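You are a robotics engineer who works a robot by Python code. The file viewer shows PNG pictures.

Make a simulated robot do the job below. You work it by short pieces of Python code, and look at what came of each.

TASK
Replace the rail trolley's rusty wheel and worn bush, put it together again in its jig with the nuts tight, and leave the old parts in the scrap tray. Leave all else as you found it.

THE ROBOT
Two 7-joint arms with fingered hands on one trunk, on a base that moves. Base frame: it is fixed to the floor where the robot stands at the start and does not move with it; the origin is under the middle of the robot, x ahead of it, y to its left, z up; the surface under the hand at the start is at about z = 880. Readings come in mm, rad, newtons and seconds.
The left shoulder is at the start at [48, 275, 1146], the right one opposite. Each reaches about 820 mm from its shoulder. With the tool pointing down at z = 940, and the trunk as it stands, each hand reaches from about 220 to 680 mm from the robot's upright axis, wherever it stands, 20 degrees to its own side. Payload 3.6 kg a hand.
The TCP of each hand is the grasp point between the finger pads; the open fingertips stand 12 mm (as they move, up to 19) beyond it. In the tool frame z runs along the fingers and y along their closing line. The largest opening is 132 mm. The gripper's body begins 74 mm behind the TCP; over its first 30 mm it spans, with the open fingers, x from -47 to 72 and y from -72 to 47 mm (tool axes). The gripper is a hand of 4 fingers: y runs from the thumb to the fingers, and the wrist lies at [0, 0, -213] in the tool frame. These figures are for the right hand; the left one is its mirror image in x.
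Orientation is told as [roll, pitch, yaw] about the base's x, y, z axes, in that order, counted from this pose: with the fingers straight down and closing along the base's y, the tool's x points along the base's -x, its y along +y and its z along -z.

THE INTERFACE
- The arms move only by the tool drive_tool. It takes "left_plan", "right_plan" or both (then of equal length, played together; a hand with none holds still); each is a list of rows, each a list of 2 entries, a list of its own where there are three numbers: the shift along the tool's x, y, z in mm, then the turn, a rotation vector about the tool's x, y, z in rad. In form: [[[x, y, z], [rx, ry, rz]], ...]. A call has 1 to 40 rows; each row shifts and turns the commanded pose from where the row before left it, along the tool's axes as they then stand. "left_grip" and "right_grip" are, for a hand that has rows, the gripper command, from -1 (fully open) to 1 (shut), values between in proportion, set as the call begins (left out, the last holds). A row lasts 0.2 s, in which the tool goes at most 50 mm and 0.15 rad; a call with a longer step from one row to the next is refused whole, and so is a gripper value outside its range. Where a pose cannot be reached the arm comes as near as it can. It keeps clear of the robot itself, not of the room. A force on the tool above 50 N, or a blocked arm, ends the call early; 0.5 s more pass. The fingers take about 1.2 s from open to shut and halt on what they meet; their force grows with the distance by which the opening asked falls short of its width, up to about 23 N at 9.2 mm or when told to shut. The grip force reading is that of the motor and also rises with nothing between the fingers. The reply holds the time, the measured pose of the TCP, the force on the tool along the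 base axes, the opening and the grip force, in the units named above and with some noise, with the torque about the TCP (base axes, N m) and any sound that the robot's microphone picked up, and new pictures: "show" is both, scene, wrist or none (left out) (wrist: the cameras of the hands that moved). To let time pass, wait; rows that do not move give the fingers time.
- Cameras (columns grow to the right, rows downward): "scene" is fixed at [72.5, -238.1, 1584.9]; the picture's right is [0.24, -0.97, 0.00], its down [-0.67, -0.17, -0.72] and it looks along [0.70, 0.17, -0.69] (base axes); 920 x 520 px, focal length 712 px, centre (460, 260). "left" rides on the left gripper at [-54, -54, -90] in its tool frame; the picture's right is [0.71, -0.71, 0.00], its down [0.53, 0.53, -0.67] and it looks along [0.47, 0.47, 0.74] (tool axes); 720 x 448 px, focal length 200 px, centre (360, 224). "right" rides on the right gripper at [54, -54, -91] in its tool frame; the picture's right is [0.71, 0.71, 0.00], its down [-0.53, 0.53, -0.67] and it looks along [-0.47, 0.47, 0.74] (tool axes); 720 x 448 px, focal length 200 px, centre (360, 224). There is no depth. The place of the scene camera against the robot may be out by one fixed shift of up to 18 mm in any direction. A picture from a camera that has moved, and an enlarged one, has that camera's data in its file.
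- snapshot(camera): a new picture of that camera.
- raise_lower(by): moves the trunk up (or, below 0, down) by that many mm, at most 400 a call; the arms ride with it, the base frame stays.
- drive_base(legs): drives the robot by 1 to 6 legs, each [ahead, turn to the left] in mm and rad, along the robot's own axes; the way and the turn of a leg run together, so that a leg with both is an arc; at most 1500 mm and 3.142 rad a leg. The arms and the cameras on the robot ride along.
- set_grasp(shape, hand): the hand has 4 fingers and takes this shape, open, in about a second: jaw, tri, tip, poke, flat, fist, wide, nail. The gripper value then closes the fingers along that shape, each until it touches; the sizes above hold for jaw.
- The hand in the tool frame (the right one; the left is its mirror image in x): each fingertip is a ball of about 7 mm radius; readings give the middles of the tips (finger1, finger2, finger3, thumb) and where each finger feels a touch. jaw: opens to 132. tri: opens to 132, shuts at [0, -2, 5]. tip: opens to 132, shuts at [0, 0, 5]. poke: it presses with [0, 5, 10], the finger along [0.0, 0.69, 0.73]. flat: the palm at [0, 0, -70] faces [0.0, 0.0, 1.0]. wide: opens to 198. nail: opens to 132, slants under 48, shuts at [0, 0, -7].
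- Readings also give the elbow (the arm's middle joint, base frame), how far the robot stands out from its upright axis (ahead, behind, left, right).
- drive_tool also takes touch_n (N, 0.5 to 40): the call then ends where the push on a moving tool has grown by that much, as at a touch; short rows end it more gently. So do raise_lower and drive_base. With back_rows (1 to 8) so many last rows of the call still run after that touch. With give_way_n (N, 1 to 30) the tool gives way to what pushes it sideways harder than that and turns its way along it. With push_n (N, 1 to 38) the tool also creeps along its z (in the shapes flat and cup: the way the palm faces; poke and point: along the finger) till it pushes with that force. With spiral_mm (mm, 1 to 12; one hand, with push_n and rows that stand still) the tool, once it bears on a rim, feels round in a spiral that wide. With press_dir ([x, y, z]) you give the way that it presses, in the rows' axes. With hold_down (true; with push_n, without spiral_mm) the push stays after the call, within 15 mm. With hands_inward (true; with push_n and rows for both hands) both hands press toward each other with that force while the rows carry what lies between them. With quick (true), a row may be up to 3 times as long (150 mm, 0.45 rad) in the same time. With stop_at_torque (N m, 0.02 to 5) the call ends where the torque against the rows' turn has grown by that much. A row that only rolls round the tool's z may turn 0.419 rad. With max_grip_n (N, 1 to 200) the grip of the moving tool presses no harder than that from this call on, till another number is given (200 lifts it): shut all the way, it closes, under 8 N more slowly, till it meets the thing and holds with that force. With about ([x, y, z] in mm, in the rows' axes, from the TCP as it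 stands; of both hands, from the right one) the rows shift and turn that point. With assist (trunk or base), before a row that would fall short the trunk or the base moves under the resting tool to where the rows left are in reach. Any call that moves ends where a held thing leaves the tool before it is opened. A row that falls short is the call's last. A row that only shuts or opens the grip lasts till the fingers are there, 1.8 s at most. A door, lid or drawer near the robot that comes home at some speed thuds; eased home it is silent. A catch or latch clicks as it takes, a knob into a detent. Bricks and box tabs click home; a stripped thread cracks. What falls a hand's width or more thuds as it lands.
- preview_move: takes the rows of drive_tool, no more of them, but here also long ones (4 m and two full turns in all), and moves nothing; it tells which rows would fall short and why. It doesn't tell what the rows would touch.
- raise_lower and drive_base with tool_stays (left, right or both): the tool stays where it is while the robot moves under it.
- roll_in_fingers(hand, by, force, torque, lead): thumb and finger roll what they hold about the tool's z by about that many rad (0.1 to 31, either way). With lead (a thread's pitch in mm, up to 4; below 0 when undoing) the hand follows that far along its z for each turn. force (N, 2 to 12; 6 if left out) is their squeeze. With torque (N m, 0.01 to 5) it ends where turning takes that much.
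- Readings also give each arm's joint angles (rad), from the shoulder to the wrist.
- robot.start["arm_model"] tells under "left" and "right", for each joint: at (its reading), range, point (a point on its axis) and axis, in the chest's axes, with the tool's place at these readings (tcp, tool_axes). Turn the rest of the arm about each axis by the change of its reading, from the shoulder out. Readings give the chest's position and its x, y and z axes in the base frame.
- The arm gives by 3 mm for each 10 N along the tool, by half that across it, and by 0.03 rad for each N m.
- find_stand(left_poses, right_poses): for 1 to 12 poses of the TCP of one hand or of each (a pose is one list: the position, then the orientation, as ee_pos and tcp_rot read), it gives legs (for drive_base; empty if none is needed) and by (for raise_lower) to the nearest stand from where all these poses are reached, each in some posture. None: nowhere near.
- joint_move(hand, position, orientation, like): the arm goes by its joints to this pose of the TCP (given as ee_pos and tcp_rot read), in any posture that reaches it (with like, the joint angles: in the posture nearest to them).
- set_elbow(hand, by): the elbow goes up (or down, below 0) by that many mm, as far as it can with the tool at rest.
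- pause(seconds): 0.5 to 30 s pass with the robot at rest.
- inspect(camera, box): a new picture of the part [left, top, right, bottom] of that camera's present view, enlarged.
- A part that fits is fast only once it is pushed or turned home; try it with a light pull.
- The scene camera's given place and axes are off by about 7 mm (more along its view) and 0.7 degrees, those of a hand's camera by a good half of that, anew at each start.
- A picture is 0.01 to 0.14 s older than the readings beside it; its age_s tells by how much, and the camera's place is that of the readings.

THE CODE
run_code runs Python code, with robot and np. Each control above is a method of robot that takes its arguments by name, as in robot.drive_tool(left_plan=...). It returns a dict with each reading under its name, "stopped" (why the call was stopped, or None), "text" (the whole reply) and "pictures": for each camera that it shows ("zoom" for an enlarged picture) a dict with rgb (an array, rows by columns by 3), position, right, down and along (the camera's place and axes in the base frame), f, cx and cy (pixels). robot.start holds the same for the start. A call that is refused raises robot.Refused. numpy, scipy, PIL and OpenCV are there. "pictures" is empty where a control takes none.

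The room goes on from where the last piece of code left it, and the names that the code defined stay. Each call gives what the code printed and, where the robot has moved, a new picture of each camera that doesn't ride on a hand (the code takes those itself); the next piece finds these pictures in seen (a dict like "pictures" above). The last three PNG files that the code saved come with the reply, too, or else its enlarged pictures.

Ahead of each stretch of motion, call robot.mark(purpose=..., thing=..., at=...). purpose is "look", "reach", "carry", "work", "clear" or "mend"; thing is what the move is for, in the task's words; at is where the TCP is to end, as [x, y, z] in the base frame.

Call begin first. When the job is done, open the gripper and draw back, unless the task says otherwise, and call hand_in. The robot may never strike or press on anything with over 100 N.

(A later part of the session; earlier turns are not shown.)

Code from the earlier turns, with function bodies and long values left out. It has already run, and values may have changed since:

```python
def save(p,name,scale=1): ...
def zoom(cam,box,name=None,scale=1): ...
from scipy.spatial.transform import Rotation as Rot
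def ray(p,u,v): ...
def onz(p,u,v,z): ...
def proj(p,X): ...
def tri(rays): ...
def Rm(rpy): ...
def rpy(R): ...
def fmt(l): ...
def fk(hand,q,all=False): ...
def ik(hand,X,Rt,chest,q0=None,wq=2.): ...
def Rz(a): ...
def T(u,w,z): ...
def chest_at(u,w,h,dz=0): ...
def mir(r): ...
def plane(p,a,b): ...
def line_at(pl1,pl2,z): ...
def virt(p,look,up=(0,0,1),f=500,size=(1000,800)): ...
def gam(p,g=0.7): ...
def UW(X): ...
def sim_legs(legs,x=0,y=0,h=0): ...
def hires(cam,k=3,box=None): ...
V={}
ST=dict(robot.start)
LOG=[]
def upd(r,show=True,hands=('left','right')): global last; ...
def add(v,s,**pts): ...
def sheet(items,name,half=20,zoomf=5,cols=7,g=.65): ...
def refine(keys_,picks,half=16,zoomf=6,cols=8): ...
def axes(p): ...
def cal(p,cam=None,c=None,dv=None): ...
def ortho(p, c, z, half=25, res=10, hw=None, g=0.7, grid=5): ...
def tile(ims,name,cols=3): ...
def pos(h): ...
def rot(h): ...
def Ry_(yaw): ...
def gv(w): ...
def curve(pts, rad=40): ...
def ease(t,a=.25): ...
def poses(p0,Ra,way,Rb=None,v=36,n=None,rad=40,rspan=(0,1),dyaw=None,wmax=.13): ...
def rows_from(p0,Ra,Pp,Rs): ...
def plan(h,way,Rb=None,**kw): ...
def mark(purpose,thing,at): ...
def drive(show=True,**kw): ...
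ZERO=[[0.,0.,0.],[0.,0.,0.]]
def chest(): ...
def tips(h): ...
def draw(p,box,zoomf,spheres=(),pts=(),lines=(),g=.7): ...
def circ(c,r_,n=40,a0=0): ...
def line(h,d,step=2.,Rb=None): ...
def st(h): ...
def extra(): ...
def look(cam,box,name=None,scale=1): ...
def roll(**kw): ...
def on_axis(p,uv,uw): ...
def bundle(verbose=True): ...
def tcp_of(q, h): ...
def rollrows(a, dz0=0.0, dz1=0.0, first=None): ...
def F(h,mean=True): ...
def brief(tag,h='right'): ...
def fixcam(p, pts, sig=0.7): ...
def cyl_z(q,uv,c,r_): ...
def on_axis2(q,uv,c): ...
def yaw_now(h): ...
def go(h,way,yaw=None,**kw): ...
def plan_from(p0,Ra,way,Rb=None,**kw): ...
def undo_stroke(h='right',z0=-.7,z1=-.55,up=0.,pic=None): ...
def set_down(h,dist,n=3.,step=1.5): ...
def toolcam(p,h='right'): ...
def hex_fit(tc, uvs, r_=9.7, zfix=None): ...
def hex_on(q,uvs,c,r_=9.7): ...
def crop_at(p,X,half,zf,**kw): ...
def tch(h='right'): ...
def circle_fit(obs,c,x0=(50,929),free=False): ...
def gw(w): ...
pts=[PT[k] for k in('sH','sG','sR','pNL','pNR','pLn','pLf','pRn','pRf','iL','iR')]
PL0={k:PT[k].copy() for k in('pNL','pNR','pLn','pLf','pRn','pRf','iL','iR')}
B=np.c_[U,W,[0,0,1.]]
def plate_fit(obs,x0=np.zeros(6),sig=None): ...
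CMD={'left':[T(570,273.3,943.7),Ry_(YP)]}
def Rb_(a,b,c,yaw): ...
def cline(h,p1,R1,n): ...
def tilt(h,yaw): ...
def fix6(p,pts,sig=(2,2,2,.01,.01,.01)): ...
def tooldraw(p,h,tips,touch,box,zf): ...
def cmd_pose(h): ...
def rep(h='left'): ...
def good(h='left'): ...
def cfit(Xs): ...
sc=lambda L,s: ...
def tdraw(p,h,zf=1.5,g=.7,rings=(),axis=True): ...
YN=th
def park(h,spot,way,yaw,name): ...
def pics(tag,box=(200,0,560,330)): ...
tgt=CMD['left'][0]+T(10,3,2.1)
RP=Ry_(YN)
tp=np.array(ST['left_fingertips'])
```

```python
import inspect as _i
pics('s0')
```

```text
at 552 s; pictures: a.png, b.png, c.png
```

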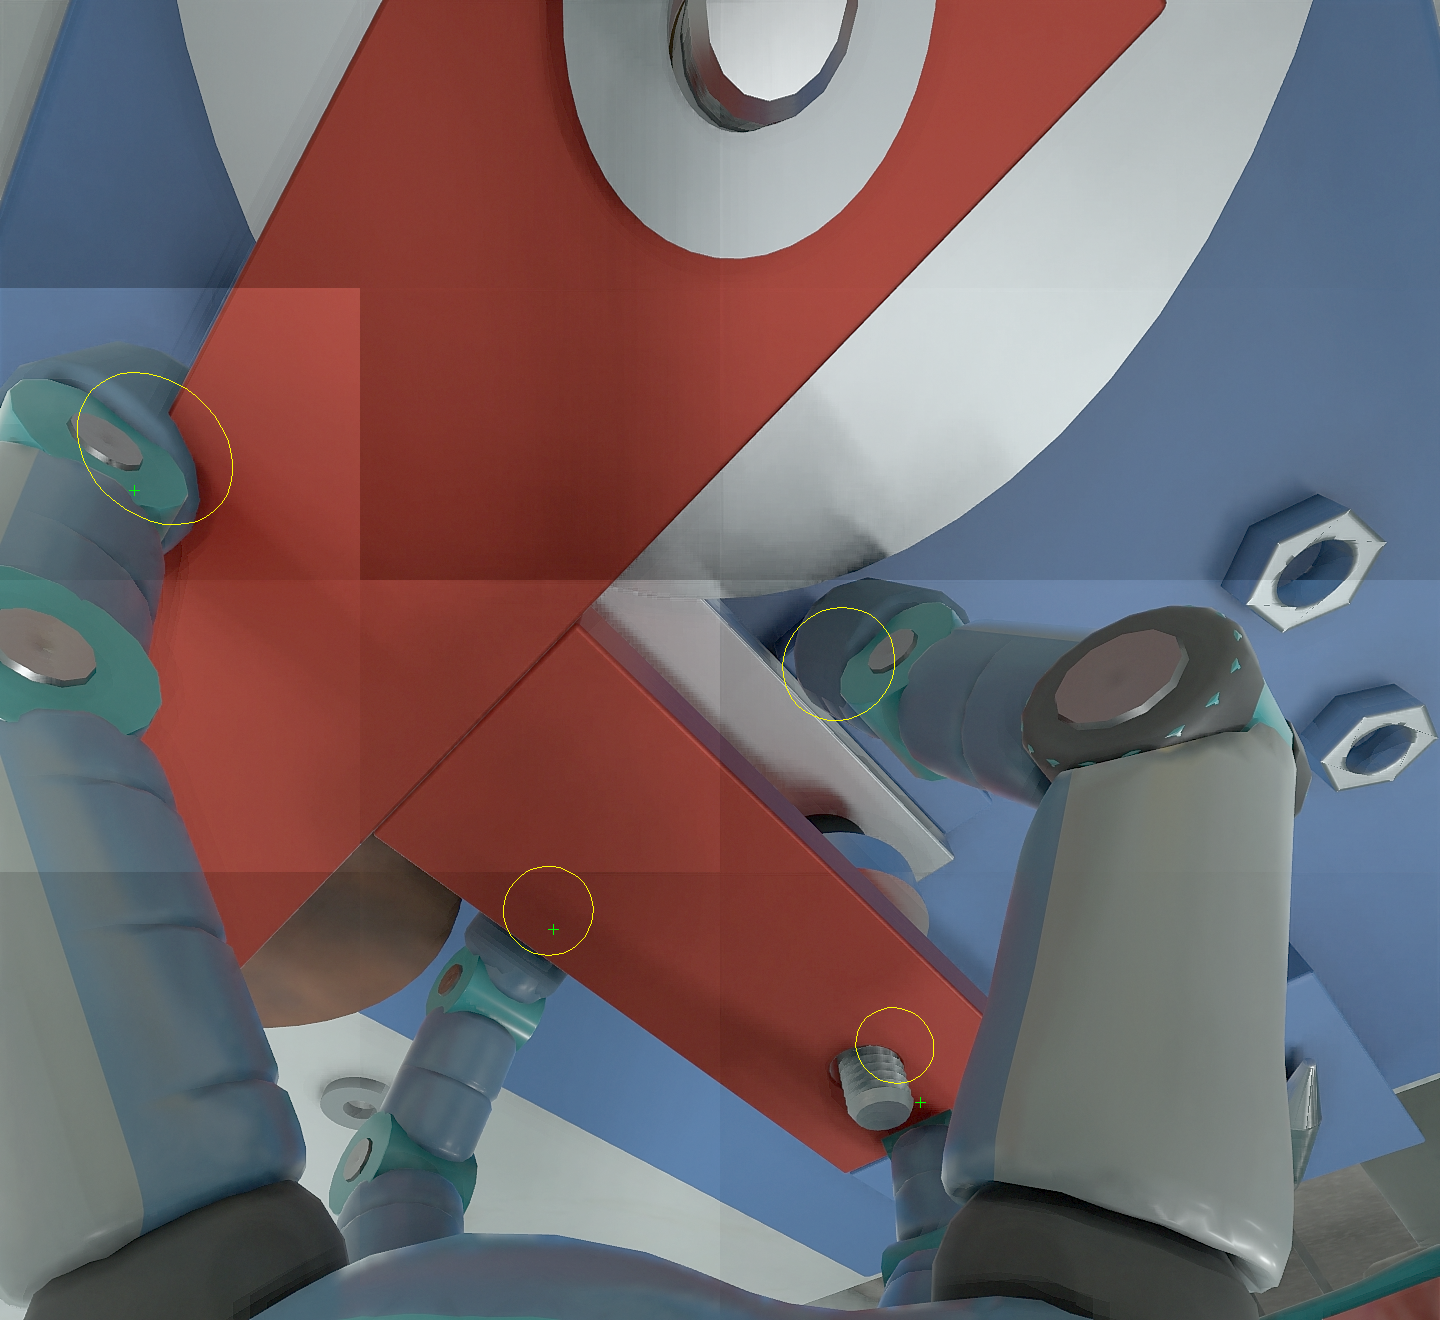

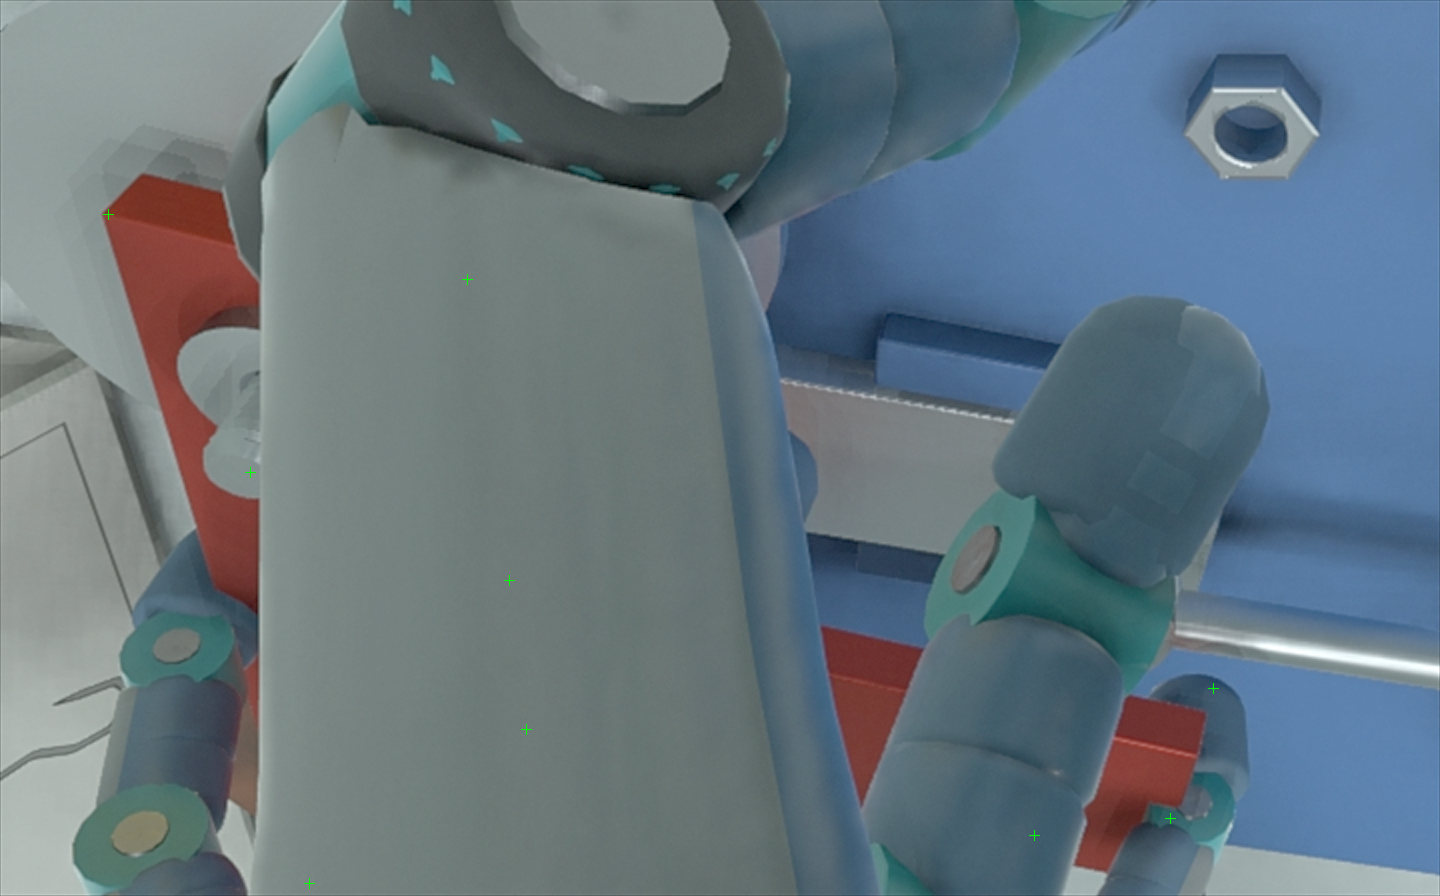

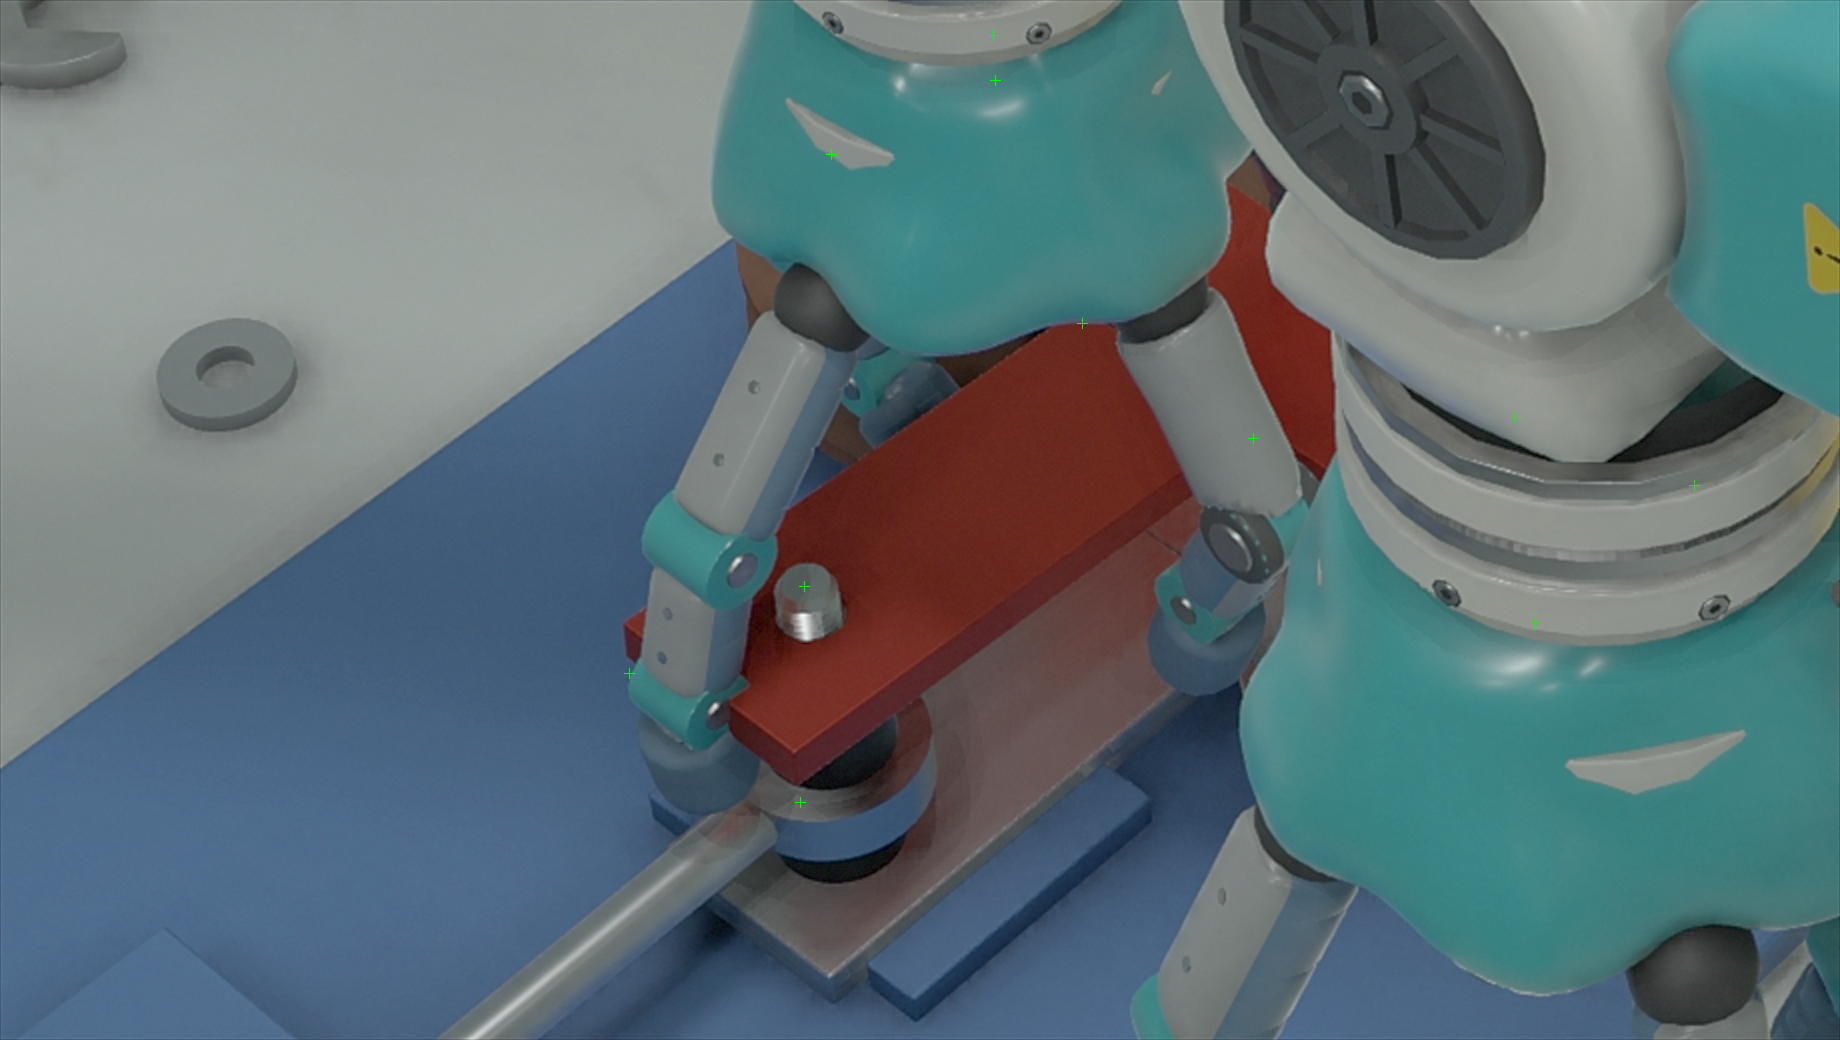

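```python
for L in LOG[-14:]:
    if 'left_fingertips' in L:
        print(L['time_s'],UW(np.array(L['left_ee_pos'])) if 'left_ee_pos' in L else '', L.get('left_grip_width'), L.get('left_grip_force'), 'F',UW(np.array(L.get('left_mean force',L['left_force']))),'M',np.round(B.T@np.array(L['left_moment']),2), L['stopped'])
        print('    ',L['left_fingertips']); print('    ',L.get('left_touch'))
print(last['text'])
print({k:UW(v) for k,v in PL0.items()})
```

```text
504.3 [555.85 274.54 937.7 ] 72.4 None F [-0.15  0.08  1.44] M [ 0.01 -0.36  0.02] None
     [[-81.7, -0.1, -0.6], [0.3, 15.9, 3.3], [63.9, -0.1, 3.9], [-0.2, -29.1, 2.6]]
     [[-76.6, -0.2, -10.2], [0.0, 18.8, -2.2], [63.8, 0.3, -2.3], None]
505.1 [555.85 274.54 937.7 ] 72.4 None F [0.35 0.36 1.18] M [-0.03 -0.34  0.  ] None
     [[-81.7, -0.1, -0.6], [0.3, 15.9, 3.3], [63.9, -0.1, 3.9], [-0.2, -29.1, 2.6]]
     [[-78.7, -0.1, -11.0], [-0.5, 19.3, -2.0], [64.6, 0.1, -2.2], None]
505.9 [555.85 274.54 937.7 ] 72.4 None F [0.58 0.03 1.34] M [-0.   -0.31  0.  ] None
     [[-81.7, -0.1, -0.6], [0.3, 15.9, 3.3], [63.9, -0.1, 3.9], [-0.2, -29.1, 2.6]]
     [[-78.2, 0.5, -10.9], [0.5, 18.7, -1.9], [63.9, -0.5, -2.2], None]
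506.8 [555.85 274.54 937.7 ] 72.4 None F [0.22 0.38 1.27] M [-0.01 -0.34  0.03] None
     [[-81.7, -0.1, -0.6], [0.3, 15.9, 3.3], [63.9, -0.1, 3.9], [-0.2, -29.1, 2.6]]
     [[-77.8, -0.2, -11.1], [-0.1, 18.7, -2.0], [63.7, -0.2, -2.2], None]
507.6 [555.85 274.54 937.7 ] 72.4 None F [0.67 0.31 1.61] M [-0.02 -0.35  0.02] None
     [[-81.7, -0.1, -0.6], [0.3, 15.9, 3.3], [63.9, -0.1, 3.9], [-0.2, -29.1, 2.6]]
     [[-78.2, 0.1, -10.6], [-0.1, 18.5, -1.6], [64.0, 1.0, -2.1], None]
508.4 [555.85 274.54 937.7 ] 72.4 None F [0.43 0.11 0.96] M [-0.02 -0.33  0.02] None
     [[-81.7, -0.1, -0.6], [0.3, 15.9, 3.3], [63.9, -0.1, 3.9], [-0.2, -29.1, 2.6]]
     [[-77.8, 0.2, -10.9], [-0.9, 19.1, -2.3], [63.6, 0.5, -2.4], None]
509.2 [555.85 274.54 937.7 ] 72.4 None F [0.48 0.29 1.49] M [-0.02 -0.34  0.03] None
     [[-81.7, -0.1, -0.6], [0.3, 15.9, 3.3], [63.9, -0.1, 3.9], [-0.2, -29.1, 2.6]]
     [[-78.2, 0.0, -11.2], [0.6, 19.1, -2.1], [64.2, -0.3, -1.5], None]
510.0 [555.85 274.54 937.7 ] 72.4 None F [0.26 0.15 1.7 ] M [-0.04 -0.28  0.03] None
     [[-81.7, -0.1, -0.6], [0.3, 15.9, 3.3], [63.9, -0.1, 3.9], [-0.2, -29.1, 2.6]]
     [[-78.1, 0.3, -10.8], [-0.3, 19.0, -2.2], [64.2, 1.0, -1.9], None]
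510.8 [555.85 274.54 937.7 ] 72.4 None F [0.56 0.03 1.33] M [-0.   -0.35  0.  ] None
     [[-81.7, -0.1, -0.6], [0.3, 15.9, 3.3], [63.9, -0.1, 3.9], [-0.2, -29.1, 2.6]]
     [[-77.4, 0.4, -10.9], [-0.1, 18.4, -1.9], [64.2, -0.2, -2.3], None]
511.3 [555.85 274.54 937.7 ] 72.4 None F [ 0.34 -0.11  1.36] M [-0.02 -0.35  0.03] None
     [[-81.7, -0.1, -0.6], [0.3, 15.9, 3.3], [63.9, -0.1, 3.9], [-0.2, -29.1, 2.6]]
     [[-77.7, 0.6, -11.3], [-0.1, 18.4, -1.0], [62.9, 0.6, -2.5], None]
523.0 [555.94 274.59 937.8 ] 69.0 None F [0.55 0.4  1.74] M [-0.04 -0.35  0.01] None
     [[-81.7, -0.1, -0.6], [0.5, 13.9, 2.7], [63.9, -0.1, 3.9], [-0.8, -25.7, 3.0]]
     [[-78.4, -0.1, -10.7], [0.2, 19.1, -2.2], [63.6, 0.2, -1.7], None]
528.8 [564.92 277.53 937.8 ] 101.2 None F [-5.76 -0.51  1.  ] M [ 0.01 -0.29  0.1 ] None
     [[-71.0, 0.4, 1.7], [0.5, 50.2, 6.2], [67.3, 0.5, 1.2], [0.3, -50.3, 5.6]]
     [[-71.5, 0.1, -2.9], None, [70.2, -0.3, -21.2], None]
540.7 [565.82 276.08 939.2 ] 76.5 None F [-3.73 -1.27 -1.78] M [-0.01 -0.14  0.05] None
     [[-71.6, -0.7, 2.6], [-0.3, 19.0, 0.9], [68.9, 0.1, 2.3], [-0.1, -36.9, 5.2]]
     [[-70.4, 0.2, -3.8], [0.3, 17.7, -4.3], [70.4, -0.6, -9.2], None]
541.3 [565.82 276.08 939.2 ] 76.5 None F [-4.24 -1.52 -1.44] M [-0.01 -0.15  0.06] None
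     [[-71.6, -0.7, 2.6], [-0.3, 19.0, 0.9], [68.9, 0.1, 2.3], [-0.1, -36.9, 5.2]]
     [[-70.3, 0.6, -4.4], [0.2, 17.8, -3.8], [71.6, -0.5, -9.2], None]
time_s: 541.3
left_ee_pos: [629.0, -27.1, 939.2]
left_tcp_rot: [0.0, 0.002, -0.501]
left_force: [-4.1, 0.8, -2.1]
left_mean force: [-4.45, 0.68, -1.44]
left_moment: [-0.08, -0.13, 0.06]
left_grip_width: 76.5
left_finger_force: 14.1
left_shape: wide
left_fingertips: [[-71.6, -0.7, 2.6], [-0.3, 19.0, 0.9], [68.9, 0.1, 2.3], [-0.1, -36.9, 5.2]]
left_touch: [[-70.3, 0.6, -4.4], [0.2, 17.8, -3.8], [71.6, -0.5, -9.2], -]
left_joint angles: [1.724, 0.297, -1.389, 1.204, -1.428, 1.497, -0.593]
left_elbow: [574.0, 256.6, 1168.7]
right_ee_pos: [485.6, -154.3, 1009.4]
right_tcp_rot: [0.0, -0.002, 0.556]
right_force: [0.3, 0.6, -0.3]
right_mean force: [-0.15, -0.18, -0.22]
right_moment: [0.03, 0.01, 0.03]
right_grip_width: 50.0
right_finger_force: 0.0
right_shape: jaw
right_fingertips: [[32.2, -0.1, 5.1], [0.3, 32.5, 4.6], [-31.8, 0.0, 5.0], [-0.7, -32.2, 5.3]]
right_joint angles: [1.763, 1.136, -1.386, 2.138, -1.255, 1.47, 2.131]
right_elbow: [332.5, -398.1, 1241.1]
trunk travel left (down, up): [-396.0, 279.0]
robot x, y, heading: [171.8, 116.4, -0.234]
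stands out: [559.0, 257.0, 345.0, 531.0]
chest position: [179.2, 113.1, 1118.7]
chest axes: [[0.9715, -0.2335, -0.0402], [0.2337, 0.9723, 0.0001], [0.0391, -0.0095, 0.9992]]
stops so far: 1, the hardest at 72 N
{'pNL': array([493.61, 292.75, 944.72]), 'pNR': array([493.78, 253.32, 944.67]), 'pLn': array([594.92, 355.  , 944.68]), 'pLf': array([634.58, 355.36, 944.7 ]), 'pRn': array([595.74, 191.73, 944.75]), 'pRf': array([634.93, 191.9 , 944.71]), 'iL': array([594.9 , 293.19, 944.76]), 'iR': array([594.93, 253.34, 944.74])}
at 552 s; pictures: none, as the robot has not moved
```

```python
print([ (L['time_s'],L.get('left_finger_force'),L.get('left_grip_width')) for L in LOG[-22:]])
qL=V['Ls0']; qR=V['Rs0']; qS=V['Ss0']
obs=[(qL,'pRn',(1166,1)),(qL,'iR',(580,622)),(qL,'iL',(375,835)),(qL,'pNL',(848,1172))]
for o in obs: print(o[1],proj(qL,PL0[o[1]]),o[2])
print(UW(tcp_of(qL,'left')[0]) if isinstance(tcp_of(qL,'left'),tuple) else UW(tcp_of(qL,'left')))
```

```text
[(490.4, 7.0, 35.9), (491.7, 2.9, 36.4), (492.6, 2.9, 36.4), (494.5, 0.1, 50.0), (495.4, 0.0, 191.3), (497.1, 0.1, 185.1), (502.7, 4.6, 72.5), (503.5, 5.0, 72.4), (504.3, 4.7, 72.4), (505.1, 4.6, 72.4), (505.9, 4.7, 72.4), (506.8, 4.5, 72.4), (507.6, 5.9, 72.4), (508.4, 5.0, 72.4), (509.2, 5.2, 72.4), (510.0, 4.5, 72.4), (510.8, 4.7, 72.4), (511.3, 4.4, 72.4), (523.0, 7.9, 69.0), (528.8, 0.1, 101.2), (540.7, 13.6, 76.5), (541.3, 14.1, 76.5)]
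pRn [1158.29   70.72] (1166, 1)
iR [592.72 649.85] (580, 622)
iL [390.57 851.55] (375, 835)
pNL [ 842.81 1139.49] (848, 1172)
[567.64 274.48 936.8 ]
at 552 s; pictures: none, as the robot has not moved
```

```python
tq=toolcam(qL,'left')
# express in a virtual world in which the tool is exactly at CMD pose
def virt(p,h,P,R):
    q=toolcam(p,h); v=dict(q); v['position']=P+R@q['position']
    for k in('right','down','along'): v[k]=R@q[k]
    return v
P0=T(567.5,277.2,939.8); v=virt(qL,'left',P0,Ry_(YN))
x,res,X=plate_fit([(v,k,uv) for _,k,uv in obs])
print(x,res)
for k in PL0: print(k,np.round(B.T@(X(k)-P0),1))
qRc=cal(qR); 
print([ (k,np.round(proj(qRc,PL0[k])*2,0)) for k in PL0])
x2,res2,X2=plate_fit([(cal(qL),k,uv) for _,k,uv in obs]); print(x2,res2)
```

```text
[3.05 1.25 4.29 0.01 0.08 0.01] [-0.02 -0.03  0.06  0.05  0.01 -0.01 -0.03  0.01]
pNL [-70.7  16.1  16.6]
pNR [-70.3 -23.3  16.3]
pLn [29.9 79.1  9.1]
pLf [69.5 79.7  6.1]
pRn [ 31.8 -84.2   8.1]
pRf [ 70.9 -83.7   5.1]
iL [30.3 17.3  8.8]
iR [ 30.6 -22.6   8.6]
[('pNL', array([1170.,  818.])), ('pNR', array([1214.,  689.])), ('pLn', array([548., 912.])), ('pLf', array([309., 883.])), ('pRn', array([468., 279.])), ('pRf', array([108., 215.])), ('iL', array([527., 729.])), ('iR', array([510., 581.]))]
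[0.87 0.71 1.58 0.01 0.08 0.  ] [-0.02 -0.03  0.06  0.05  0.01 -0.01 -0.03  0.01]
at 552 s; pictures: none, as the robot has not moved
```

```python
PIV=T(497,277.2,948.5); P0=CMD['left'][0].copy()
def tiltpose(b,du=0,dw=0,dz=0,a=0):
    Rr=Rot.from_rotvec(B@np.array([a,b,0])).as_matrix()
    return PIV+Rr@(P0-PIV)+T(du,dw,dz), Rr@Ry_(YN)
def lstate(tag=''):
    print(tag,'t',ST['time_s'],'uwz',UW(pos('left')),'tilt',np.round(tilt('left',YN),3),'F',F('left'),'Fi',F('left',False),'M',np.round(B.T@np.array(ST['left_moment']),2),'w',ST['left_grip_width'],'gf',ST['left_finger_force'],last['stopped'] or '')
    print('    ',ST['left_fingertips'],last.get('left_touch'))
p1,R1=tiltpose(-0.035,du=-2.2,dw=-0.8)
mark('work','red plate',p1)
drive(False,left_plan=cline('left',p1,R1,4)+[ZERO]*3)
lstate()
pics('s1')
```

```text
t 553.2 uwz [565.32 276.38 939.4 ] tilt [ 0.   -0.02 -0.  ] F [-2.65 -1.41 -7.1 ] Fi [-2.38 -1.06 -7.4 ] M [-0.01  0.05  0.05] w 67.7 gf 14.1 
     [[-71.7, -0.4, 1.6], [0.2, 10.9, 0.3], [66.0, 0.1, 1.7], [0.0, -28.0, 2.5]] [[-72.6, 0.1, -3.9], [0.1, 17.5, -6.1], [69.3, 0.4, -10.6], None]
at 557 s; pictures: scene, a.png, b.png, c.png
```

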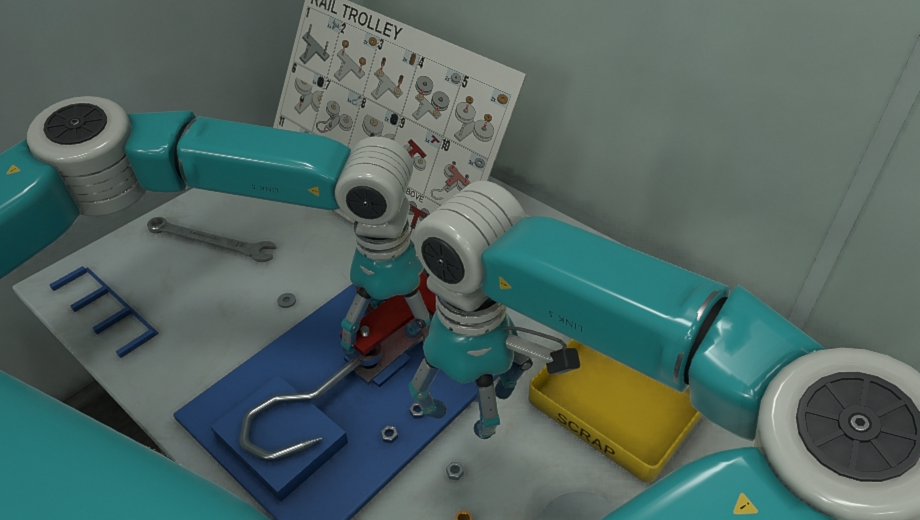

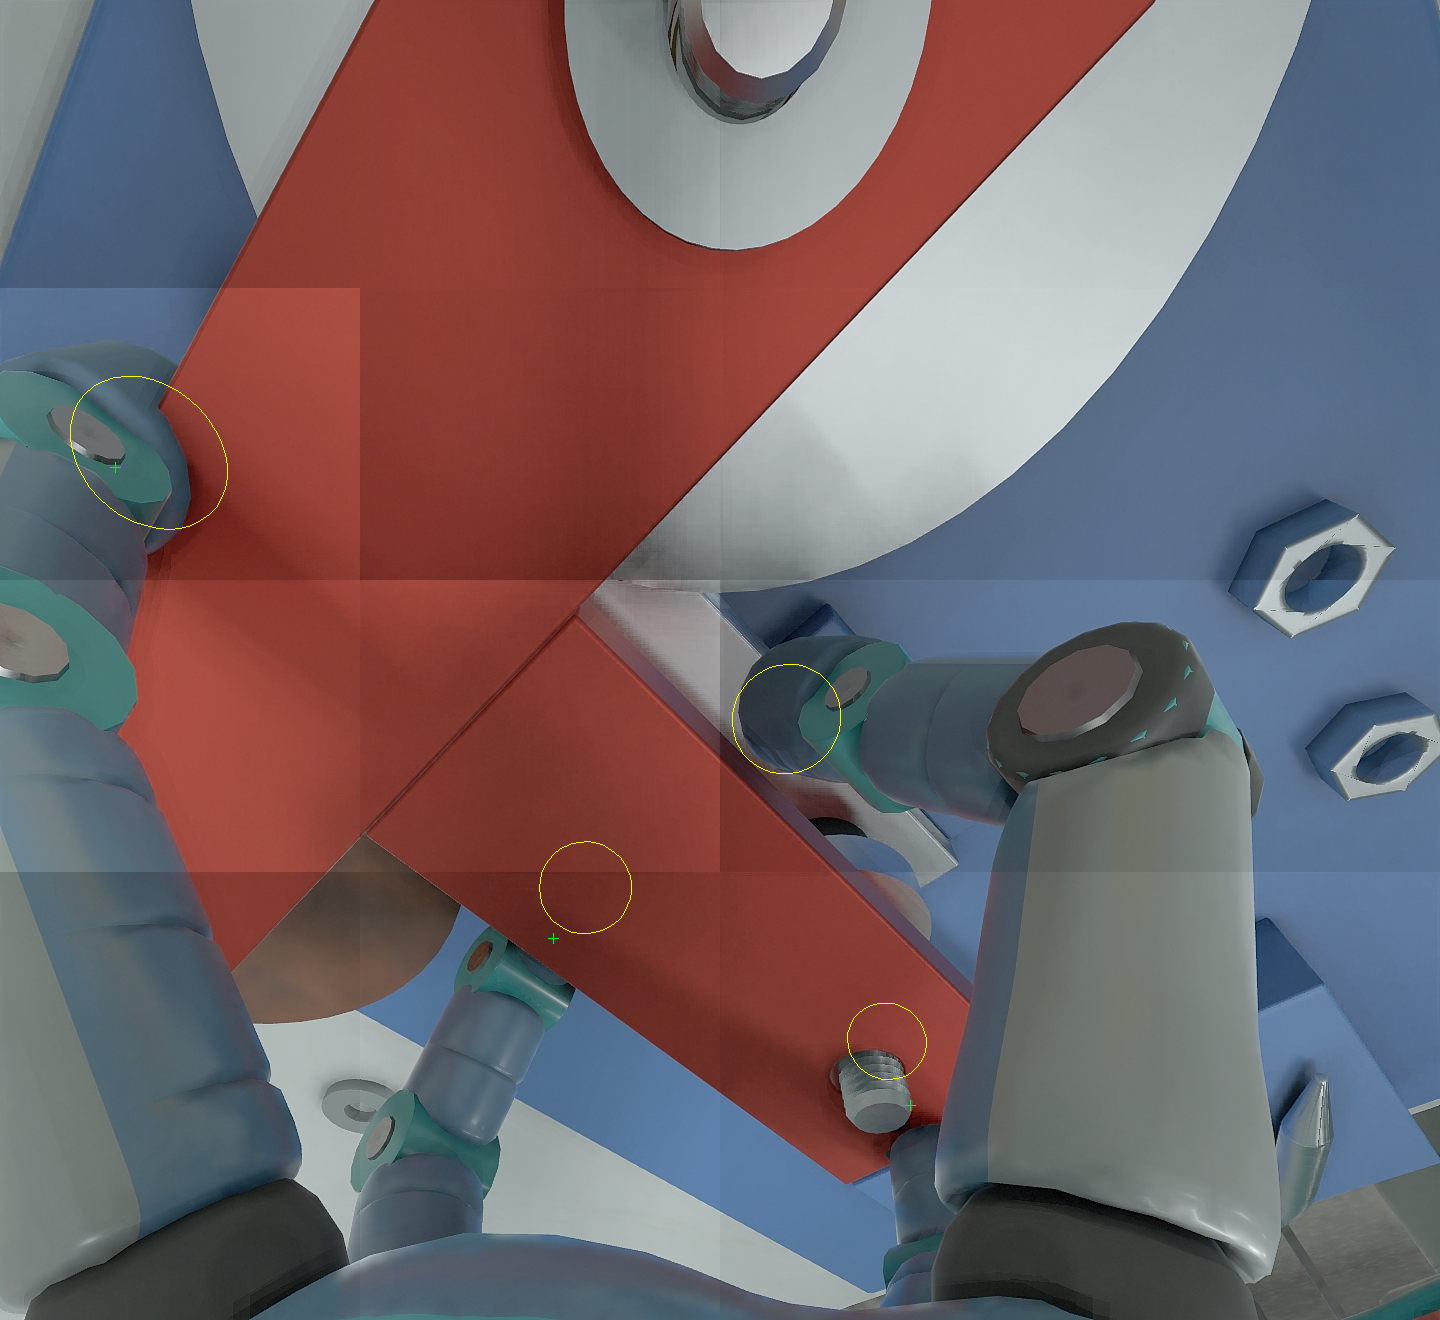

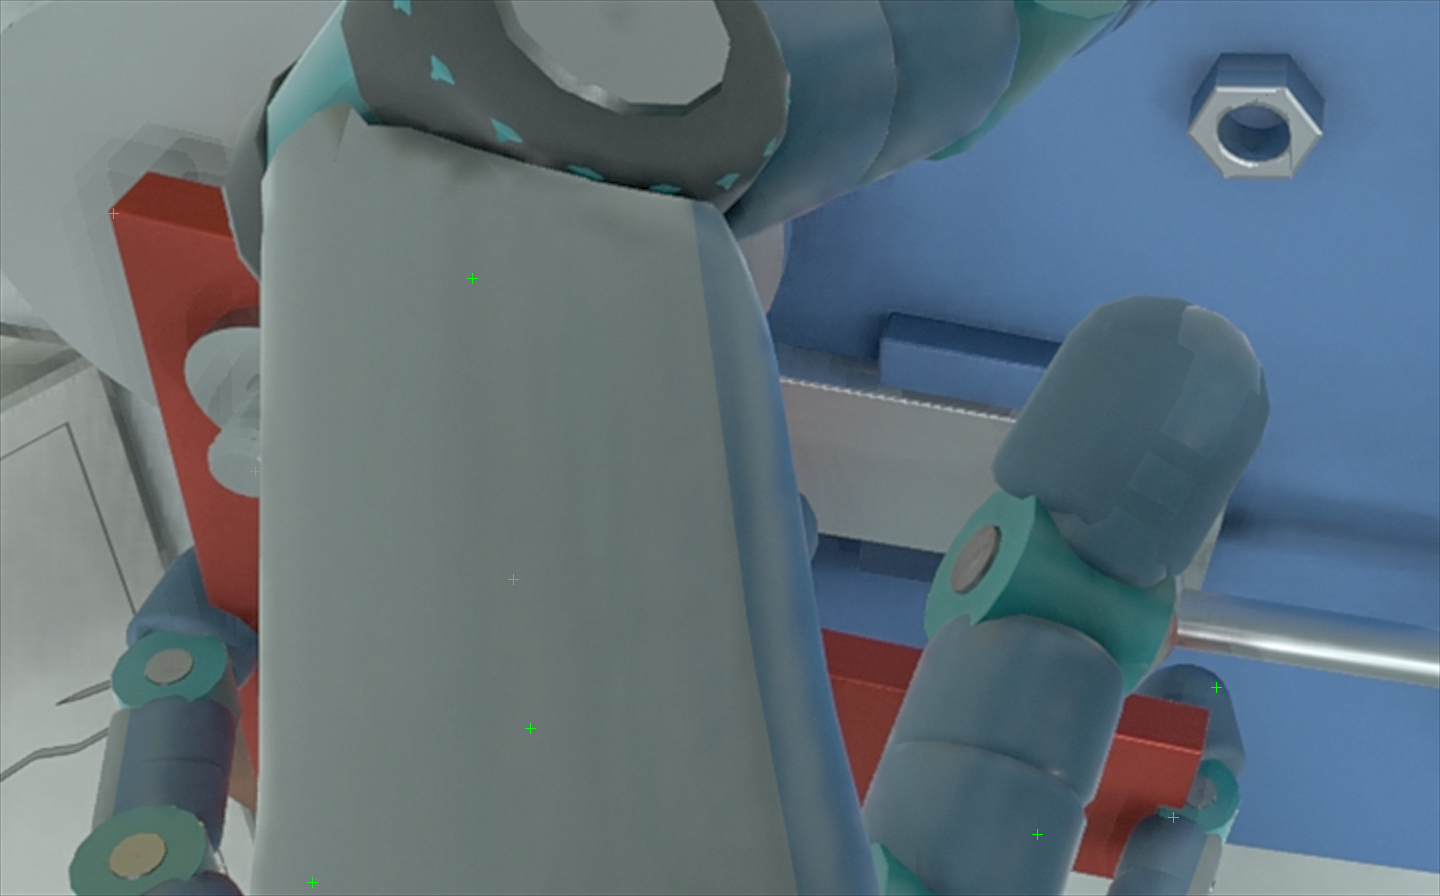

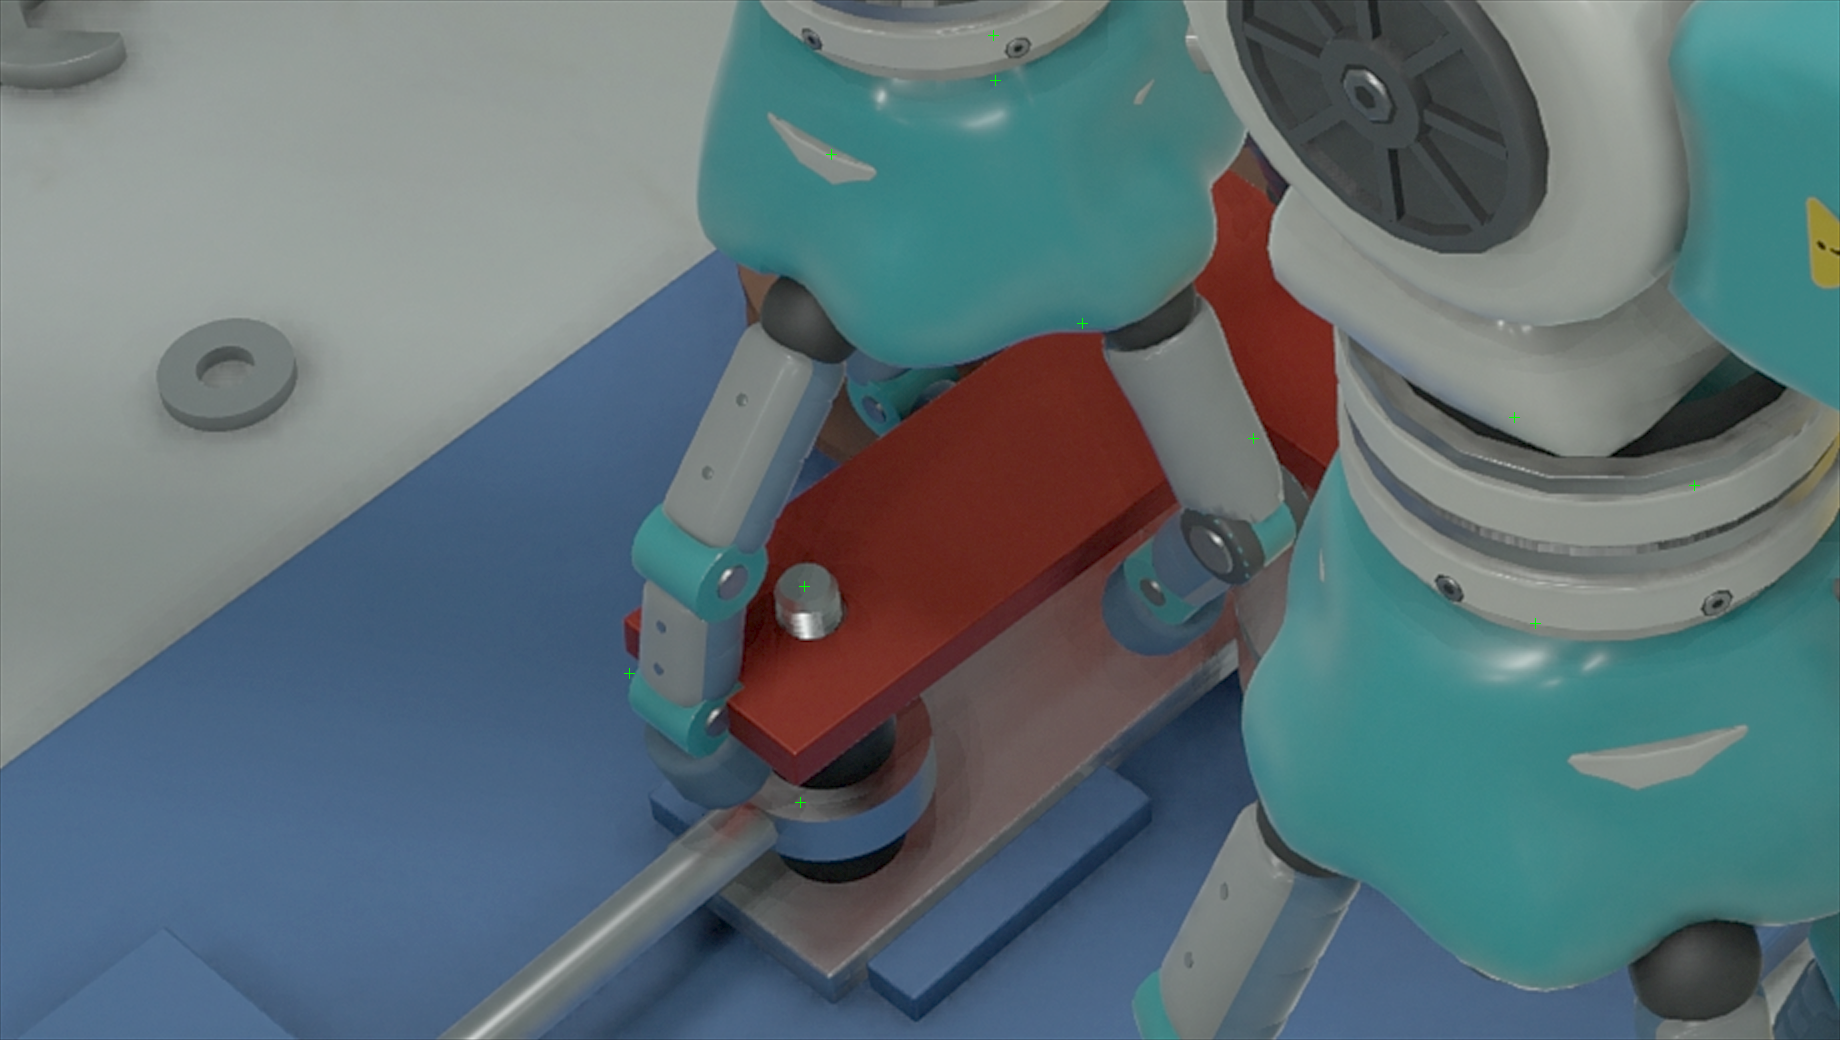

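```python
p1,R1=tiltpose(-0.085,du=-3.5,dw=-1.0,dz=0.5)
mark('work','red plate',p1)
drive(False,left_plan=cline('left',p1,R1,5)+[ZERO]*3)
lstate()
pics('s2')
```

```text
t 558.9 uwz [563.76 276.1  944.  ] tilt [ 0.01 -0.08 -0.  ] F [ 0.32 -1.33 -7.91] Fi [ 0.08 -1.21 -6.6 ] M [-0.01  0.22  0.  ] w 67.1 gf 14.3 
     [[-71.7, -0.4, 1.6], [-0.2, 9.9, -1.3], [64.4, 0.0, 3.1], [0.0, -28.0, 2.5]] [[-72.7, -0.8, -4.1], [-0.2, 18.8, -7.7], [68.9, -0.4, -13.1], None]
at 563 s; pictures: scene, a.png, b.png, c.png
```

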